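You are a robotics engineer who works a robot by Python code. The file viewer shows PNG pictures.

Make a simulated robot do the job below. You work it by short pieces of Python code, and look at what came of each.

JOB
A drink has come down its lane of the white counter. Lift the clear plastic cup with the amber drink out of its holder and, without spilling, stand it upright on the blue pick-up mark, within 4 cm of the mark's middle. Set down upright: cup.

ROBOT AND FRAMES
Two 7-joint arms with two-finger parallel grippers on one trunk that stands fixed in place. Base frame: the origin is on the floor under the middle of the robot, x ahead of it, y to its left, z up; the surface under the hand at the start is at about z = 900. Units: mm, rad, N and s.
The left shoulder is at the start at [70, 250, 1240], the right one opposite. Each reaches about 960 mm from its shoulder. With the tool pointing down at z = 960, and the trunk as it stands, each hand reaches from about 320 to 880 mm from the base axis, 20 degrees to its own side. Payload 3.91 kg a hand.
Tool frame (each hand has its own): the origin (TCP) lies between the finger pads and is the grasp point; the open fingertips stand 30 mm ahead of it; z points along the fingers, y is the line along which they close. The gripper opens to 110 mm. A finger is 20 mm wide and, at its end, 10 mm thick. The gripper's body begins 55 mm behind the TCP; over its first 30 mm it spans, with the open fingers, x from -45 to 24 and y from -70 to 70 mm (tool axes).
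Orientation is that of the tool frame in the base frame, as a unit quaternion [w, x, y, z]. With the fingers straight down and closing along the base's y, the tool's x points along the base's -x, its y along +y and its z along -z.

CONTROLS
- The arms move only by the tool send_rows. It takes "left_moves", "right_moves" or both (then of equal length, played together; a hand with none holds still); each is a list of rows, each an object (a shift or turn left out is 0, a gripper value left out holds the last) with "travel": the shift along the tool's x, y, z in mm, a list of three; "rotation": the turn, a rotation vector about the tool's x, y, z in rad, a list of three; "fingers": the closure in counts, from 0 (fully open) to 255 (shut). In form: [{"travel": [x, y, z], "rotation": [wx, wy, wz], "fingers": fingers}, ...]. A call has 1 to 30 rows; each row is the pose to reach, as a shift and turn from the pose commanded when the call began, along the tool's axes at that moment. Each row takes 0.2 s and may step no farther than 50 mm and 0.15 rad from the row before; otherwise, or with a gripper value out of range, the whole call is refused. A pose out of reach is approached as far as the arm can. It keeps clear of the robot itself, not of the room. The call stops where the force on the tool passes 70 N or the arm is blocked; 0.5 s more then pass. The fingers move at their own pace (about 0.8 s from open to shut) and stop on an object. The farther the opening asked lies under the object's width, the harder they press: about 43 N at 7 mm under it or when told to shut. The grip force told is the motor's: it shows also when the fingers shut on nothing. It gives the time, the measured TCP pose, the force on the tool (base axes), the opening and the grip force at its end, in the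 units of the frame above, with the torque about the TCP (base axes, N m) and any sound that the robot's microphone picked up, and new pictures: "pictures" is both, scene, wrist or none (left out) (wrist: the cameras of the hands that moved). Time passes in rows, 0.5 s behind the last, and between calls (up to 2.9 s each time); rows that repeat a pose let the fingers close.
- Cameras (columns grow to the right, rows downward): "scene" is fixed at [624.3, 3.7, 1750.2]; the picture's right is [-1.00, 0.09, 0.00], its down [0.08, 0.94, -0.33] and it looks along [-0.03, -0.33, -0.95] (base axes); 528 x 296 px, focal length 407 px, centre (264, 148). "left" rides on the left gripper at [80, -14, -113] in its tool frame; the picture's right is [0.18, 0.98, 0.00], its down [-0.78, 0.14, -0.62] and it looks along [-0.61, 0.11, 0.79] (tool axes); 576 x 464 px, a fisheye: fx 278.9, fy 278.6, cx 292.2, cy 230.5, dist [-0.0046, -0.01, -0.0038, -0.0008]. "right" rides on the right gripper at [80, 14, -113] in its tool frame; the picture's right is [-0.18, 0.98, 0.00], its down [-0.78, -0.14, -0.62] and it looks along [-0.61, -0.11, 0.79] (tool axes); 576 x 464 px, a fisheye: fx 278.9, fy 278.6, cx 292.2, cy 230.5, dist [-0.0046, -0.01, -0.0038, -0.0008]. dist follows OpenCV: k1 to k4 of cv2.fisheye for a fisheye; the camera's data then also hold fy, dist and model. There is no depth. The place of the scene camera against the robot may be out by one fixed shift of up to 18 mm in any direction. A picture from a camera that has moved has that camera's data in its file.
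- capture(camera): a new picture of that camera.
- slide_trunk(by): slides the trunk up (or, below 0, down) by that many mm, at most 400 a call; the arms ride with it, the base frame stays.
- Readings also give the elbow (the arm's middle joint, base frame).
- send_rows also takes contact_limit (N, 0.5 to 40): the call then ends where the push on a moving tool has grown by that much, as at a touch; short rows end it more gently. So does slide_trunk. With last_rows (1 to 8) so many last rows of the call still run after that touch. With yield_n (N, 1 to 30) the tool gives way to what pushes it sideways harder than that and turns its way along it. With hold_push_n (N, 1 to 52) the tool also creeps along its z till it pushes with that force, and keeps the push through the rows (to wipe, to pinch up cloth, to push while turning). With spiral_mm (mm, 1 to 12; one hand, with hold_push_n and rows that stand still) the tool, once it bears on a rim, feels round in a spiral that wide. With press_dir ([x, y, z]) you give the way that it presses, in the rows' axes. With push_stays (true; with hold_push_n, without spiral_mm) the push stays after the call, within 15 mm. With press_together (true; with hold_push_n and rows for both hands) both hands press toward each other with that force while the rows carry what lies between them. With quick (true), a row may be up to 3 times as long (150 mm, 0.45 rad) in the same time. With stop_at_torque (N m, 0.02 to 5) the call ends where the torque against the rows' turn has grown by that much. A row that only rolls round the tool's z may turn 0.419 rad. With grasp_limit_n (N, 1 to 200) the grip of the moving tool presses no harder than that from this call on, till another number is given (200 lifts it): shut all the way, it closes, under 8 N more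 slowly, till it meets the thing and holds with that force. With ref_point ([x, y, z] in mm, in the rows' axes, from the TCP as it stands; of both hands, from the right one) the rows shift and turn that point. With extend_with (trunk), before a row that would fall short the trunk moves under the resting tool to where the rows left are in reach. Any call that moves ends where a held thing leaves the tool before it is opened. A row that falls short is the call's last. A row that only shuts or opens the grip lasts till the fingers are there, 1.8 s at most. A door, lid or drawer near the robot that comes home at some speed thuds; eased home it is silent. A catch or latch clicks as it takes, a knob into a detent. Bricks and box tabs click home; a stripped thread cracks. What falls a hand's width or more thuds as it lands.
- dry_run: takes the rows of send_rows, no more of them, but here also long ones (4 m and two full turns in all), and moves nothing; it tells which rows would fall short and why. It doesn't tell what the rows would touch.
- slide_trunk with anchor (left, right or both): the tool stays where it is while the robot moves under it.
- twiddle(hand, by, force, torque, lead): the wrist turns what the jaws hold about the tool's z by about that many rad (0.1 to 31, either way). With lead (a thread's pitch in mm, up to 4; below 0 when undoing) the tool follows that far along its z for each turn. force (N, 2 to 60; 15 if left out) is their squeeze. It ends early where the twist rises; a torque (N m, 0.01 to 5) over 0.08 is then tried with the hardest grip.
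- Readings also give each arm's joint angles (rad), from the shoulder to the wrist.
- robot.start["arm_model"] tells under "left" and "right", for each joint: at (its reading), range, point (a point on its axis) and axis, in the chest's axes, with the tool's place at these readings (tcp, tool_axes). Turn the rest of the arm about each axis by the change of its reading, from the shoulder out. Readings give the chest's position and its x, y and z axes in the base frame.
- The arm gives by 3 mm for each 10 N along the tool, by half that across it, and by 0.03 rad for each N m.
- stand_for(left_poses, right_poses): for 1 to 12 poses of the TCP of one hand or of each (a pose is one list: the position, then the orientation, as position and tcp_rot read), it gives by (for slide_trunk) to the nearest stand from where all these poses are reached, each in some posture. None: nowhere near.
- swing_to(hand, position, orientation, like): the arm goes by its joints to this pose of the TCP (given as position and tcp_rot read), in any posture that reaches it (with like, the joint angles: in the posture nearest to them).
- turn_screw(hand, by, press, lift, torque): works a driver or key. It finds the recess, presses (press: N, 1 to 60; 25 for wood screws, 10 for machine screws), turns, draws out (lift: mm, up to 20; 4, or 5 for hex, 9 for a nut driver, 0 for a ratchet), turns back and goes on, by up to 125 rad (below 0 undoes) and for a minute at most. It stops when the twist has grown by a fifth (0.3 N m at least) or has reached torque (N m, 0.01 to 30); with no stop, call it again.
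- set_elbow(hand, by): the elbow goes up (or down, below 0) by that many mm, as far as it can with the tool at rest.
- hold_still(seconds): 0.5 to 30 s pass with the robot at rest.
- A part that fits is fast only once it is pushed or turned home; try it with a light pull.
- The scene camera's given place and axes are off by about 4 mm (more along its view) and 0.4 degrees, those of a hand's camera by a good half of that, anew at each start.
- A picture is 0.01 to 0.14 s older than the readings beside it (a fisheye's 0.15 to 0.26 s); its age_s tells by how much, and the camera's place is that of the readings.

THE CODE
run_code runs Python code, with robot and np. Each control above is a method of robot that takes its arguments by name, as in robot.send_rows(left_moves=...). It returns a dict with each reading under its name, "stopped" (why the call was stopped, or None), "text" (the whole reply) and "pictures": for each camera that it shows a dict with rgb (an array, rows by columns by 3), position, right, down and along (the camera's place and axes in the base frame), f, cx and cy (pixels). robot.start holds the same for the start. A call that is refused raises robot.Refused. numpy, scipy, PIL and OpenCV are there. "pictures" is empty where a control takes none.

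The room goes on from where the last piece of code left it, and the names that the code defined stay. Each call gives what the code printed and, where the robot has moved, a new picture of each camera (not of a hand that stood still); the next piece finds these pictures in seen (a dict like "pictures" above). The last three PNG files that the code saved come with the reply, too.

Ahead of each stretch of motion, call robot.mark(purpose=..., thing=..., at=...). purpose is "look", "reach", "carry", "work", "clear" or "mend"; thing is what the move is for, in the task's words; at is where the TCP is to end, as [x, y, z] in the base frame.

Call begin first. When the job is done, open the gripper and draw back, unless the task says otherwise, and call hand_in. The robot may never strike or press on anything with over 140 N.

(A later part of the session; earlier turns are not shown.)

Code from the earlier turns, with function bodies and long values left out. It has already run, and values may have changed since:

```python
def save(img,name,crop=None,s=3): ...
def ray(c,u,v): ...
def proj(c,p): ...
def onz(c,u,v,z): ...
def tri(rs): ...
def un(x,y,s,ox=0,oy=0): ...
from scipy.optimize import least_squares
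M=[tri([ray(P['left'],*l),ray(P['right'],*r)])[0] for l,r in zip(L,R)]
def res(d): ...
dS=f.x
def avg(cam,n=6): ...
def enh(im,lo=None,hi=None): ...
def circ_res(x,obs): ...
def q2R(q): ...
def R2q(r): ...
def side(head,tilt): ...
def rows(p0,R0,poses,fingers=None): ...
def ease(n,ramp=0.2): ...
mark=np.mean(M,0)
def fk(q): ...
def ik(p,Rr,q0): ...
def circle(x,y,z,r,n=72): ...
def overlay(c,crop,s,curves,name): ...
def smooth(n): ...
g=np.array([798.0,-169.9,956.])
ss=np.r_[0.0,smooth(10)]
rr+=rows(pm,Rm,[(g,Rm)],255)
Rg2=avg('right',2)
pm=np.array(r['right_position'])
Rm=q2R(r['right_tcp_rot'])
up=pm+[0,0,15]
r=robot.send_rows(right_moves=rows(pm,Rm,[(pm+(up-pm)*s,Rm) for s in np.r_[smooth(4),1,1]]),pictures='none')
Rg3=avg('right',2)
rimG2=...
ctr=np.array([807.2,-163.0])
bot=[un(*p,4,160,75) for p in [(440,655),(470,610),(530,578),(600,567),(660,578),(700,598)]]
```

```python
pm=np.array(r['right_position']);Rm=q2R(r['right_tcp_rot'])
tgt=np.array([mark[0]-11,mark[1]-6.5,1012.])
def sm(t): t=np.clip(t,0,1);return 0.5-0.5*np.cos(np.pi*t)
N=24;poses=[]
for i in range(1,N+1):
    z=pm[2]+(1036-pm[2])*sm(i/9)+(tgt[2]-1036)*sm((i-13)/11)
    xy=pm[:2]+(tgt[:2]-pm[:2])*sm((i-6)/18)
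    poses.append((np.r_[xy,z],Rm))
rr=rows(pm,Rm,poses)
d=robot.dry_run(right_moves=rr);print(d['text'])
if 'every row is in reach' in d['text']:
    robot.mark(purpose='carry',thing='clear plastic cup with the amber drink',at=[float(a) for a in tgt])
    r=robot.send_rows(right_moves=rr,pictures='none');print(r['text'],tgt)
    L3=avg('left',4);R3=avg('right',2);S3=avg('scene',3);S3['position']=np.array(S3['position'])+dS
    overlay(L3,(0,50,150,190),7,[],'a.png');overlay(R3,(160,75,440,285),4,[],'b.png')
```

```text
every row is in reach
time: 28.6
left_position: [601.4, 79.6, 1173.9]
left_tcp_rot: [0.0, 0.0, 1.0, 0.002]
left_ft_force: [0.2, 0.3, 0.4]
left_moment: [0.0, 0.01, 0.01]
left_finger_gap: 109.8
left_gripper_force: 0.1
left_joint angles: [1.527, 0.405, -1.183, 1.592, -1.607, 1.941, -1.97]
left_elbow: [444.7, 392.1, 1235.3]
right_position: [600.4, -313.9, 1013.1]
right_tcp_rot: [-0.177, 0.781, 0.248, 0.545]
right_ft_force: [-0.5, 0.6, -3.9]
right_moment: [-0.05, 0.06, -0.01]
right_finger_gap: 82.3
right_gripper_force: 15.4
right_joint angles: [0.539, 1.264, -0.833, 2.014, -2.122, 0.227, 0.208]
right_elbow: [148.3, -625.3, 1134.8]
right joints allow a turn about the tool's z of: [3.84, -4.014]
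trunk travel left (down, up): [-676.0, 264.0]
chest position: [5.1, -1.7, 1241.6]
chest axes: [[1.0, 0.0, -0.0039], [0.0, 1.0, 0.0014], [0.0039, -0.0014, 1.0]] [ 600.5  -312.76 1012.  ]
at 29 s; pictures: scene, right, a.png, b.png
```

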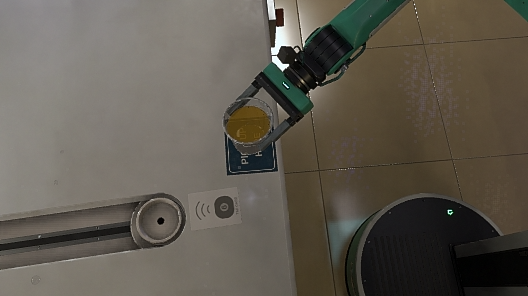

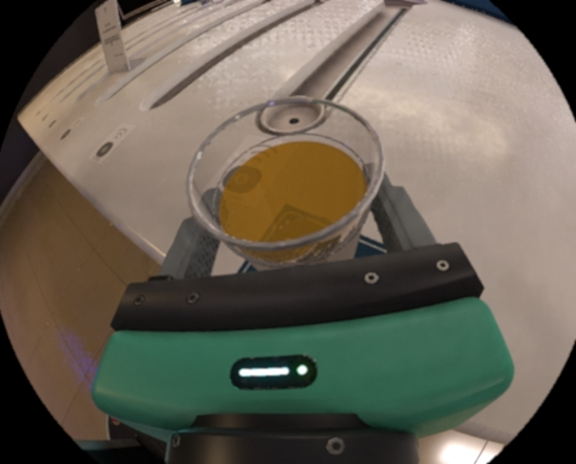

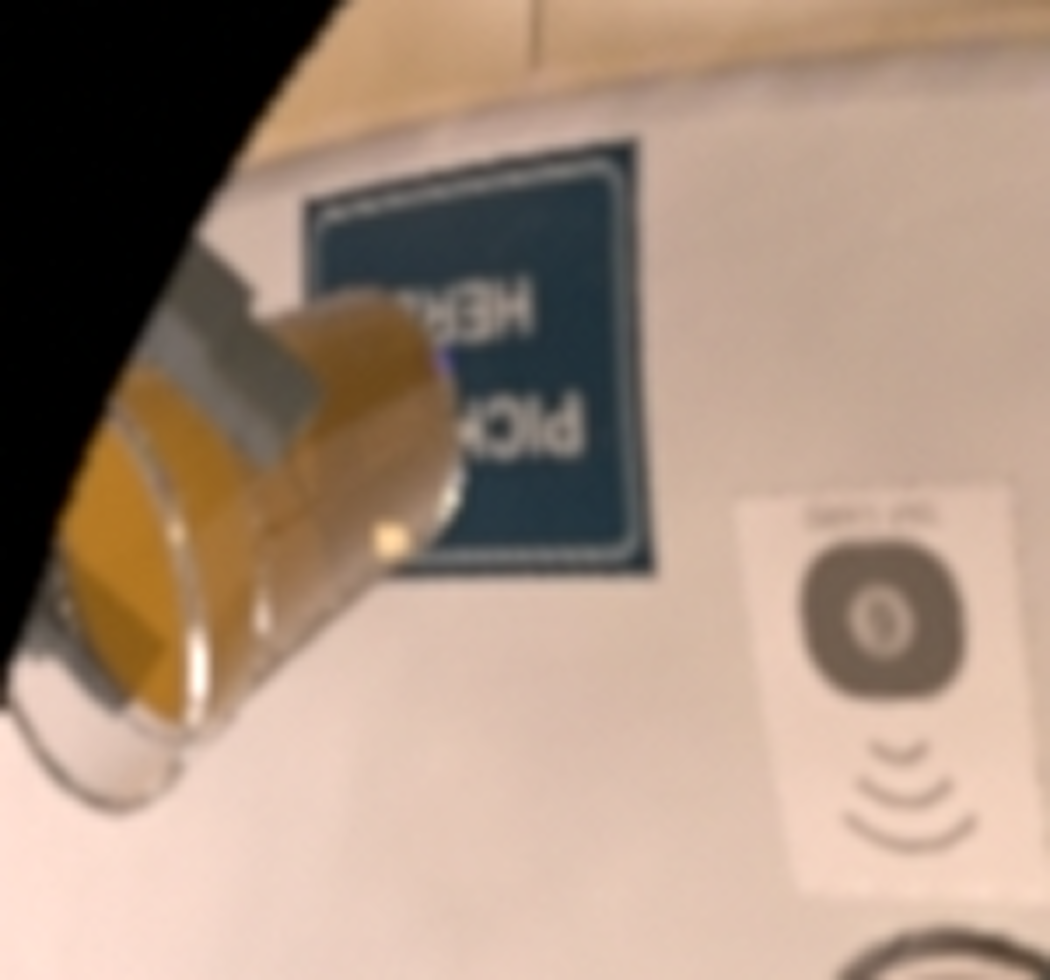

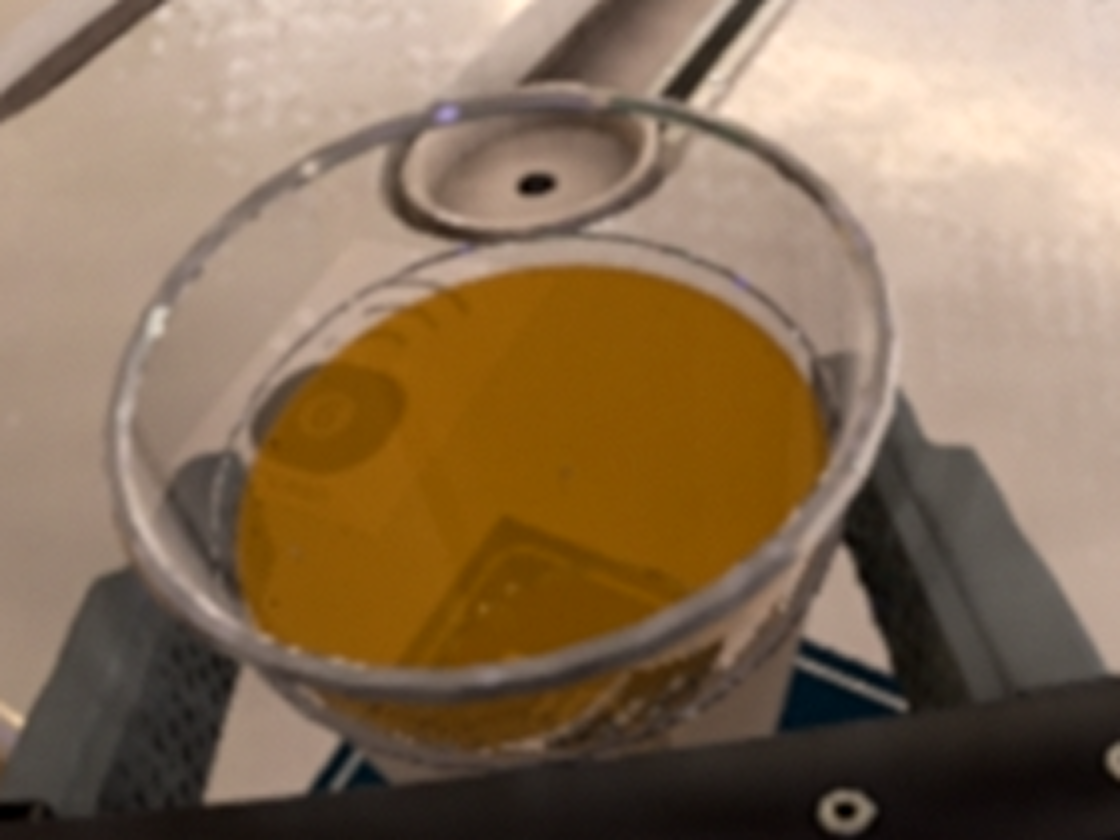

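```python
pm=np.array(r['right_position']);Rm=q2R(r['right_tcp_rot'])
c=pm[:2]+[11,6.5]
b=[un(*p,7,0,50) for p in [(375,290),(420,315),(452,370),(466,440),(458,505),(430,545)]]
for z in (925,935,945,955):
    f=least_squares(lambda x:circ_res([x[0],x[1],z,x[2]],[(L3,b)]),[*c,30]);print(z,f.x,[round(float(np.linalg.norm(onz(L3,u,v,z)[:2]-c)),1) for u,v in b])
f=least_squares(lambda x:circ_res([c[0],c[1],x[0],x[1]],[(L3,b)]),[945,30]);print(c,f.x,f.fun)
overlay(L3,(0,50,150,190),7,[circle(*c,*f.x),circle(*c,pm[2]+32.4,47.5),np.array(M)],'a.png')
overlay(S3,(205,80,305,185),9,[circle(*c,*f.x),circle(*c,pm[2]+32.4,47.5),np.array(M)],'b.png')
# holder floor
print(tri([ray(S3,160.5,220.5),ray(R3,*un(536,184,4,160,75))]))
```

```text
925 [ 620.01 -322.9    36.52] [29.6, 21.0, 18.5, 24.6, 33.1, 39.3]
935 [ 617.29 -312.18   35.51] [29.6, 27.6, 28.6, 32.3, 36.4, 38.1]
945 [ 614.56 -301.46   34.5 ] [33.2, 36.1, 38.7, 41.1, 42.0, 39.8]
955 [ 611.84 -290.74   33.48] [39.5, 45.2, 48.7, 50.3, 49.2, 44.3]
[ 611.4 -307.4] [943.7   37.55] [-4.99 -2.64 -0.21  2.32  3.63  1.89]
(array([ 809.89, -161.46,  886.68]), [0.2, 0.2])
at 29 s; pictures: a.png, b.png
```

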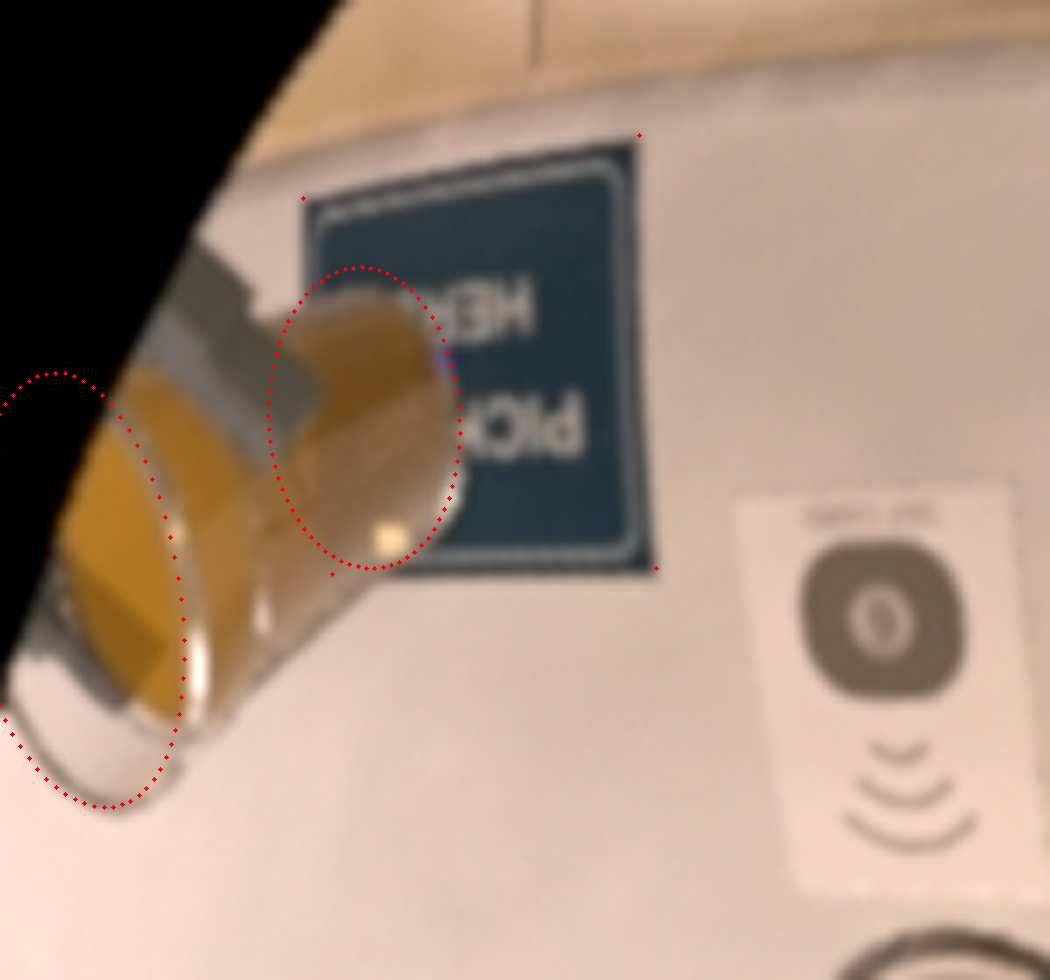

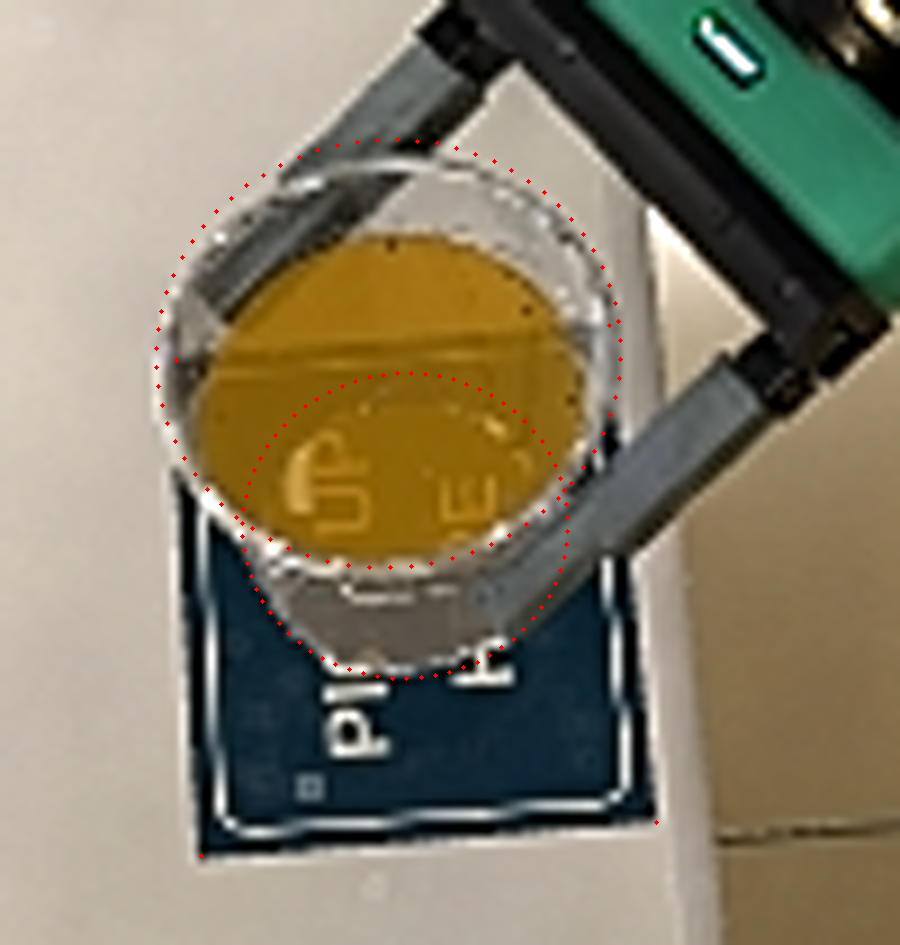

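```python
zs=list(pm[2]-np.cumsum([1.5,3,4.5,5,5,4.5,3.8,3,2.3,1.8]+[1.3]*11))
print(np.array(zs))
robot.mark(purpose='carry',thing='clear plastic cup with the amber drink',at=[float(pm[0]),float(pm[1]),972.])
r=robot.send_rows(right_moves=rows(pm,Rm,[(np.r_[pm[:2],z],Rm) for z in zs]),contact_limit=3,pictures='none');print(r['text'])
L4=avg('left',4);R4=avg('right',2)
overlay(L4,(0,50,150,190),7,[],'a.png');overlay(R4,(160,75,440,285),4,[],'b.png')
```

```text
[1011.6 1008.6 1004.1  999.1  994.1  989.6  985.8  982.8  980.5  978.7  977.4  976.1  974.8  973.5  972.2  970.9  969.6  968.3  967.   965.7  964.4]
time: 32.0
left_position: [601.5, 79.6, 1173.7]
left_tcp_rot: [0.0, 0.0, 1.0, 0.002]
left_ft_force: [0.6, 1.0, 0.0]
left_moment: [0.01, 0.0, 0.01]
left_finger_gap: 109.8
left_gripper_force: 0.1
left_joint angles: [1.529, 0.405, -1.183, 1.592, -1.607, 1.943, -1.97]
left_elbow: [444.7, 392.1, 1235.3]
right_position: [600.8, -312.6, 974.0]
right_tcp_rot: [-0.177, 0.78, 0.248, 0.546]
right_ft_force: [0.7, -0.4, -1.2]
right_moment: [-0.02, 0.02, 0.03]
right_finger_gap: 82.3
right_gripper_force: 15.8
right_joint angles: [0.475, 1.22, -0.834, 1.967, -2.171, 0.176, 0.192]
right_elbow: [151.1, -622.1, 1113.4]
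right joints allow a turn about the tool's z of: [4.014, -3.84]
trunk travel left (down, up): [-676.0, 264.0]
chest position: [5.0, -1.6, 1241.4]
chest axes: [[1.0, 0.0, -0.0039], [0.0, 1.0, 0.0013], [0.0039, -0.0013, 1.0]]
stopped in row 15 (right hand): the force on the tool changed by as much as was asked; the commanded pose now lies on the row's line, as far along as the tool got
at 32 s; pictures: scene, right, a.png, b.png
```

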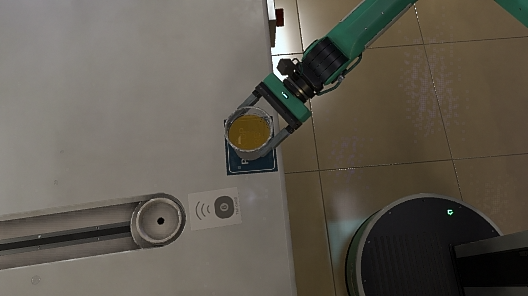

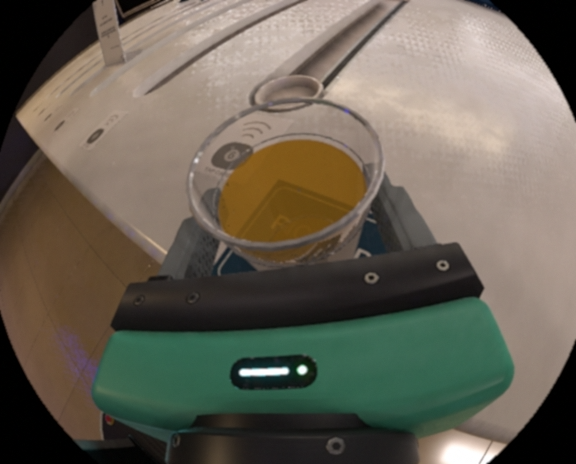

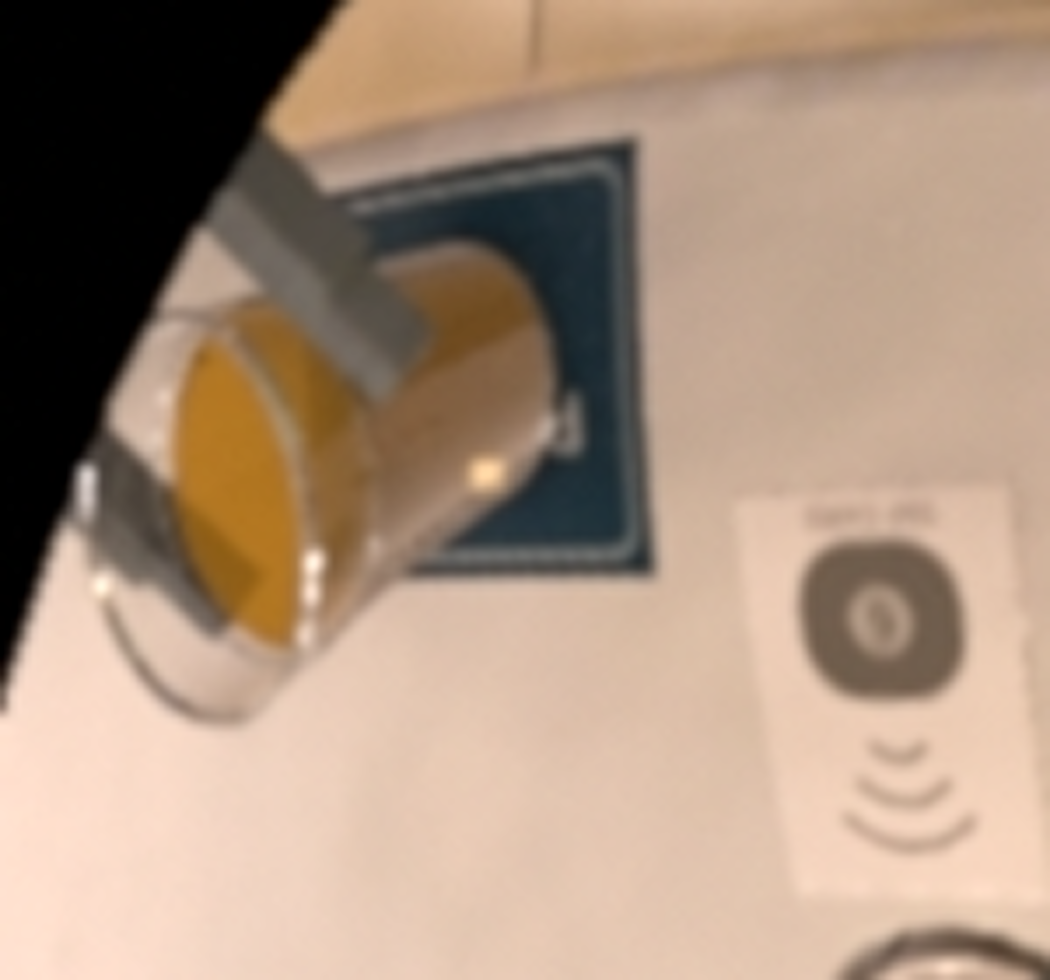

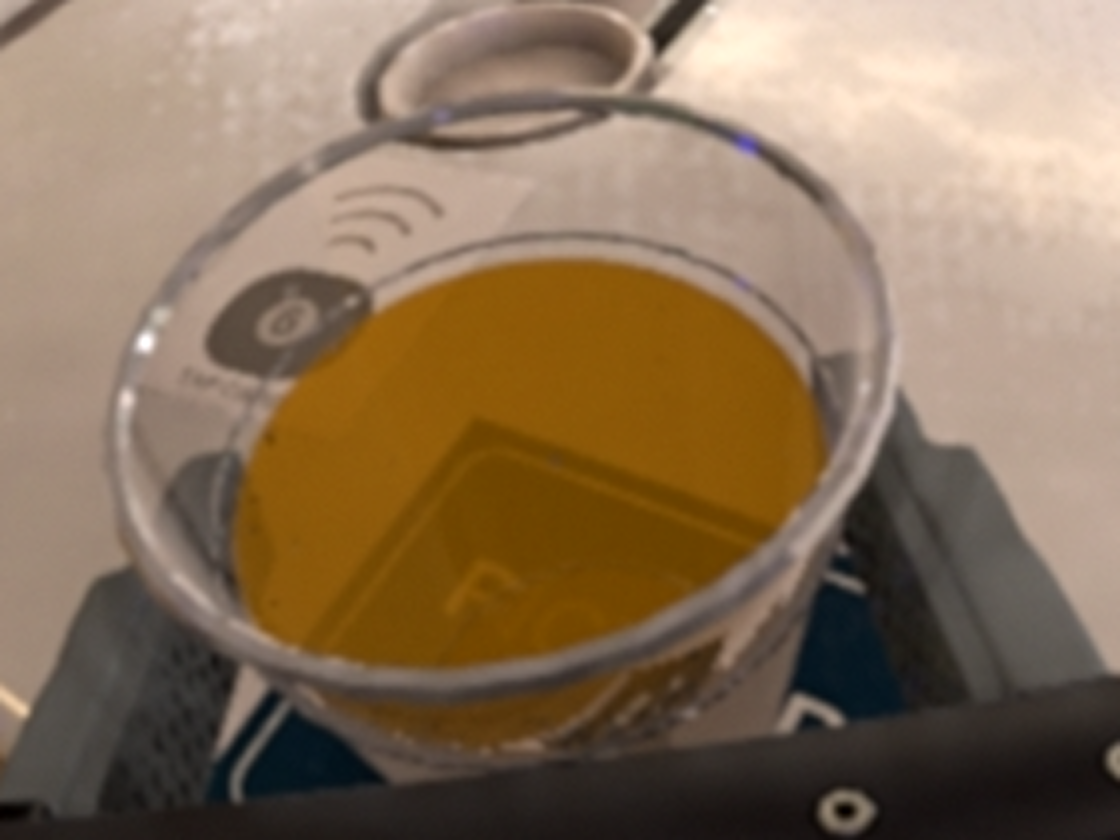

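```python
pm=np.array(r['right_position']);Rm=q2R(r['right_tcp_rot']);zt=Rm.apply([0,0,1])
poses=[(pm,Rm)]*3+[(pm-zt*125*sm(i/10)+np.array([0,0,25])*sm((i-4)/6),Rm) for i in range(1,11)]
rr=rows(pm,Rm,poses,0)
d=robot.dry_run(right_moves=rr);print(d['text'])
if 'every row is in reach' in d['text']:
    robot.mark(purpose='clear',thing='clear plastic cup with the amber drink',at=[float(a) for a in poses[-1][0]])
    r=robot.send_rows(right_moves=rr,pictures='none');print(r['text'])
    L5=avg('left',4);R5=avg('right',4);S5=avg('scene',4);S5['position']=np.array(S5['position'])+dS
    cv=[circle(*mark[:2],903,33),circle(*mark[:2],1006,48),np.array(M)]
    overlay(L5,(0,50,150,190),7,cv,'a.png');overlay(R5,(200,90,390,280),5,cv,'b.png');overlay(S5,(100,90,310,270),5,cv,'c.png')
```

```text
every row is in reach
time: 36.3
left_position: [601.4, 79.6, 1173.9]
left_tcp_rot: [0.0, 0.0, 1.0, 0.002]
left_ft_force: [0.7, -0.4, -0.7]
left_moment: [0.0, -0.01, 0.01]
left_finger_gap: 109.8
left_gripper_force: 0.1
left_joint angles: [1.529, 0.405, -1.183, 1.588, -1.607, 1.941, -1.972]
left_elbow: [447.9, 390.2, 1232.2]
right_position: [504.9, -379.5, 1041.8]
right_tcp_rot: [-0.174, 0.782, 0.242, 0.548]
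right_ft_force: [-0.4, -0.1, 0.0]
right_moment: [-0.01, 0.01, -0.01]
right_finger_gap: 110.1
right_gripper_force: 0.1
right_joint angles: [-0.454, 1.091, 0.342, 2.189, -1.602, 0.51, -0.428]
right_elbow: [9.8, -607.1, 1072.8]
right joints allow a turn about the tool's z of: [3.491, -2.443]
trunk travel left (down, up): [-676.0, 264.0]
chest position: [4.0, -1.9, 1241.4]
chest axes: [[1.0, 0.0, -0.0031], [0.0, 1.0, 0.0013], [0.0031, -0.0013, 1.0]]
at 36 s; pictures: scene, right, a.png, b.png, c.png
```

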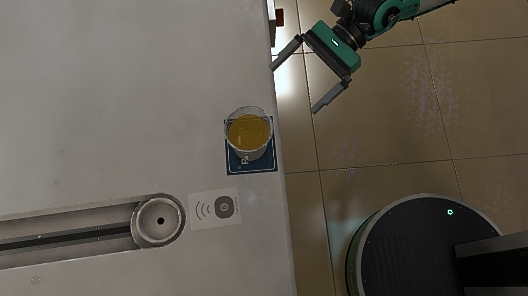

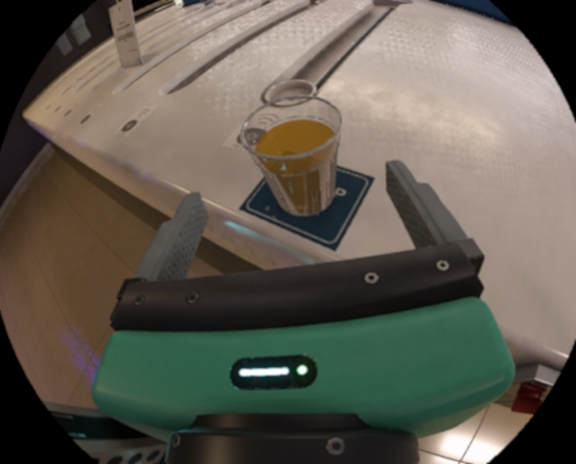

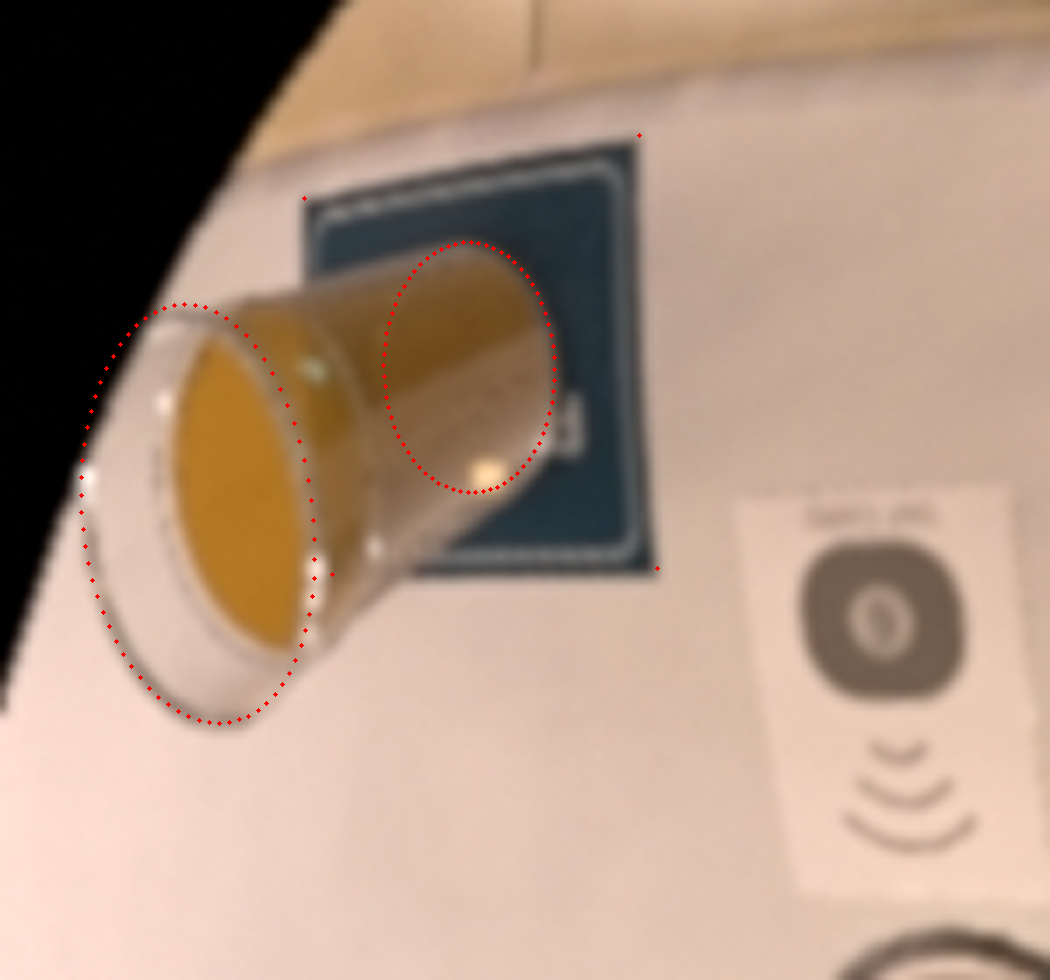

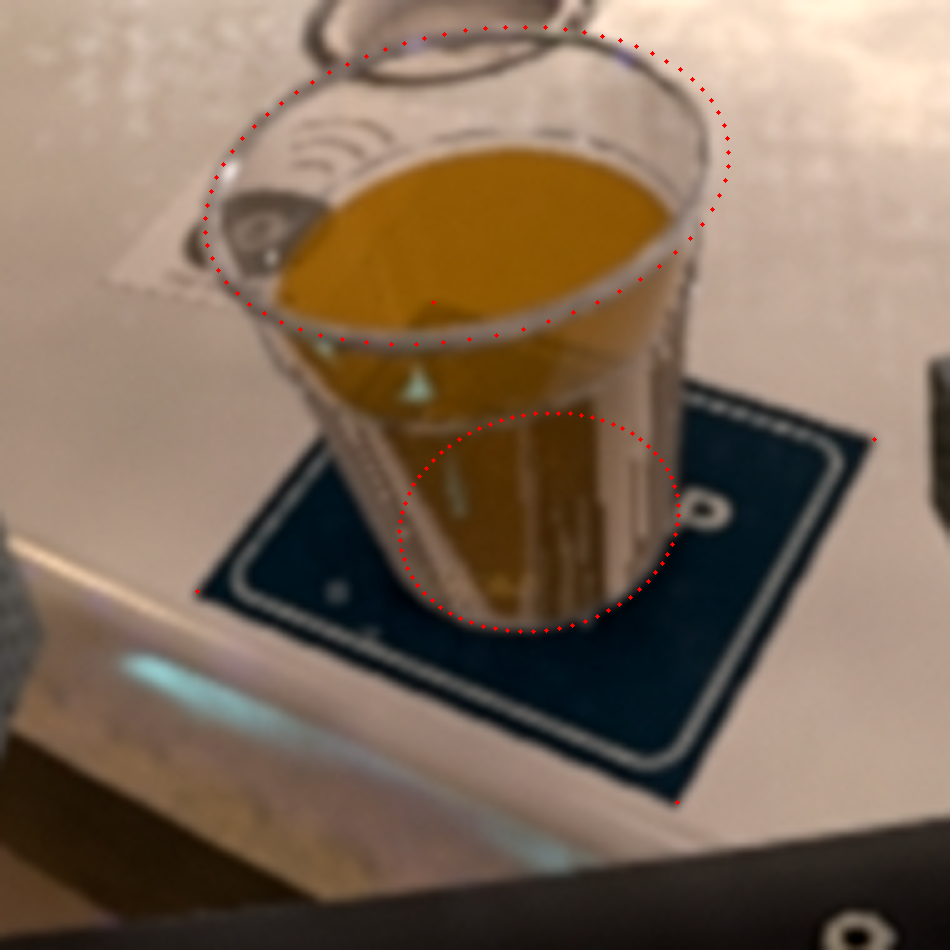

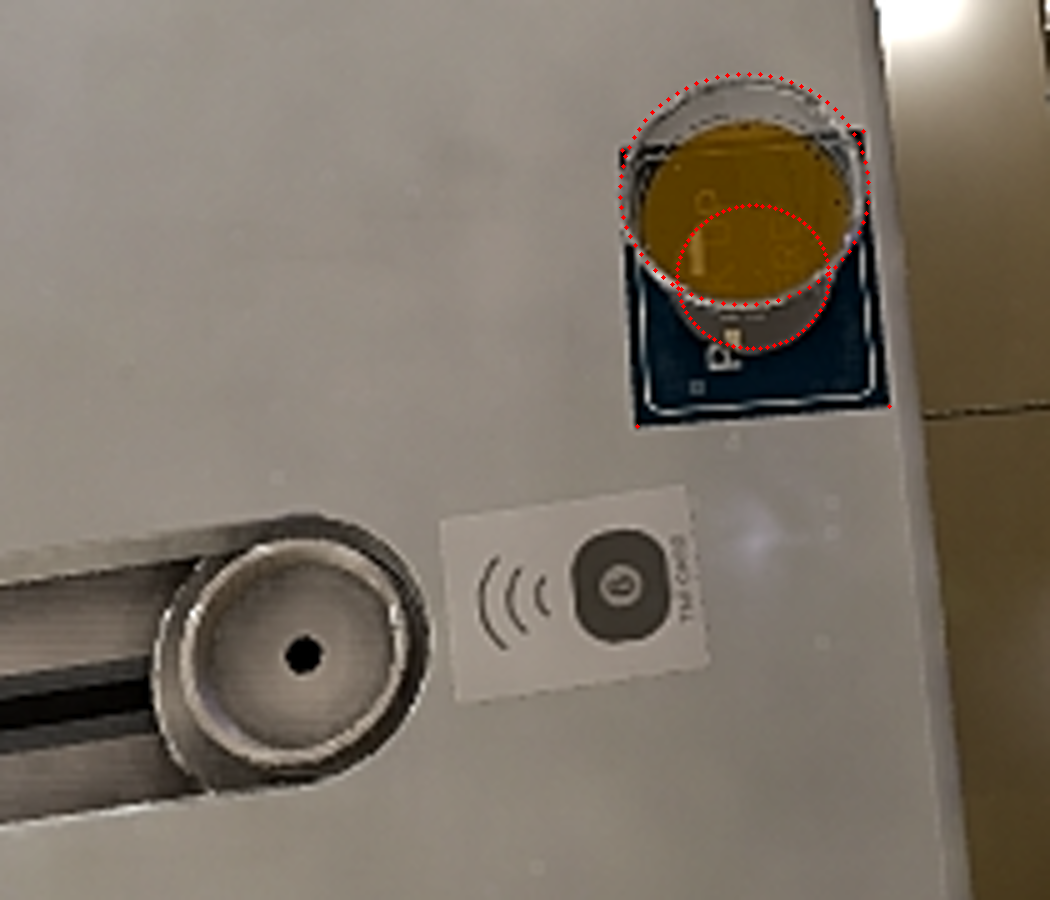

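```python
R6=avg('right',5);S6=avg('scene',5);S6['position']=np.array(S6['position'])+dS
overlay(R6,(225,80,365,230),7,[],'a.png');overlay(S6,(205,90,295,180),12,[],'b.png')
bb=[un(*p,5,200,90) for p in [(400,575),(440,613),(490,630),(545,630),(610,610),(660,570),(681,520)]]
bl=[un(*p,7,0,50) for p in [(460,243),(510,260),(545,315),(556,380),(550,440)]]
f=least_squares(lambda x:circ_res([x[0],x[1],903,x[2]],[(R5,bb),(L5,bl)]),[*mark[:2],33]);print(f.x,'offset',np.linalg.norm(f.x[:2]-mark[:2]))
```

```text
[ 612.23 -305.92   34.02] offset 0.8085587103748941
at 36 s; pictures: a.png, b.png
```

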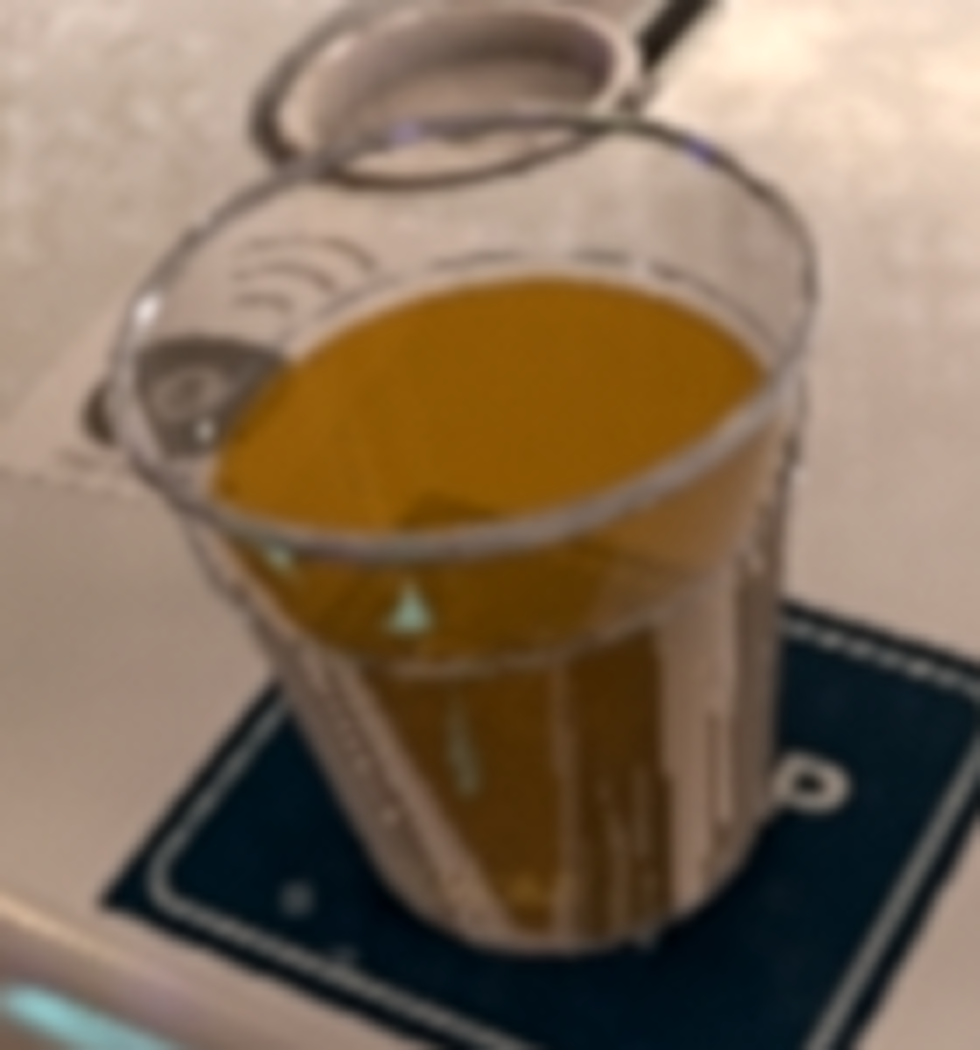

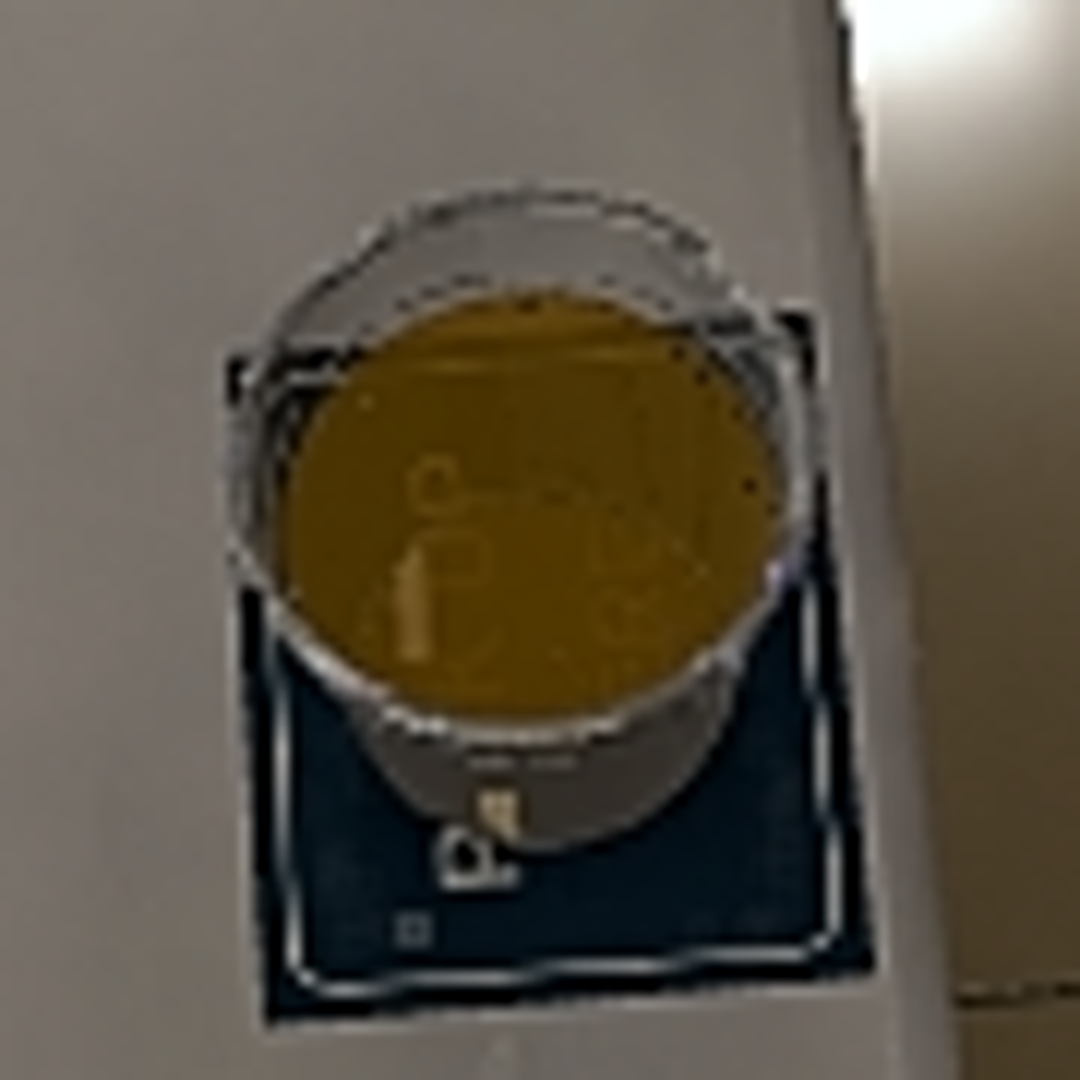

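Request:
hand_in()

```text
Handed in.
```

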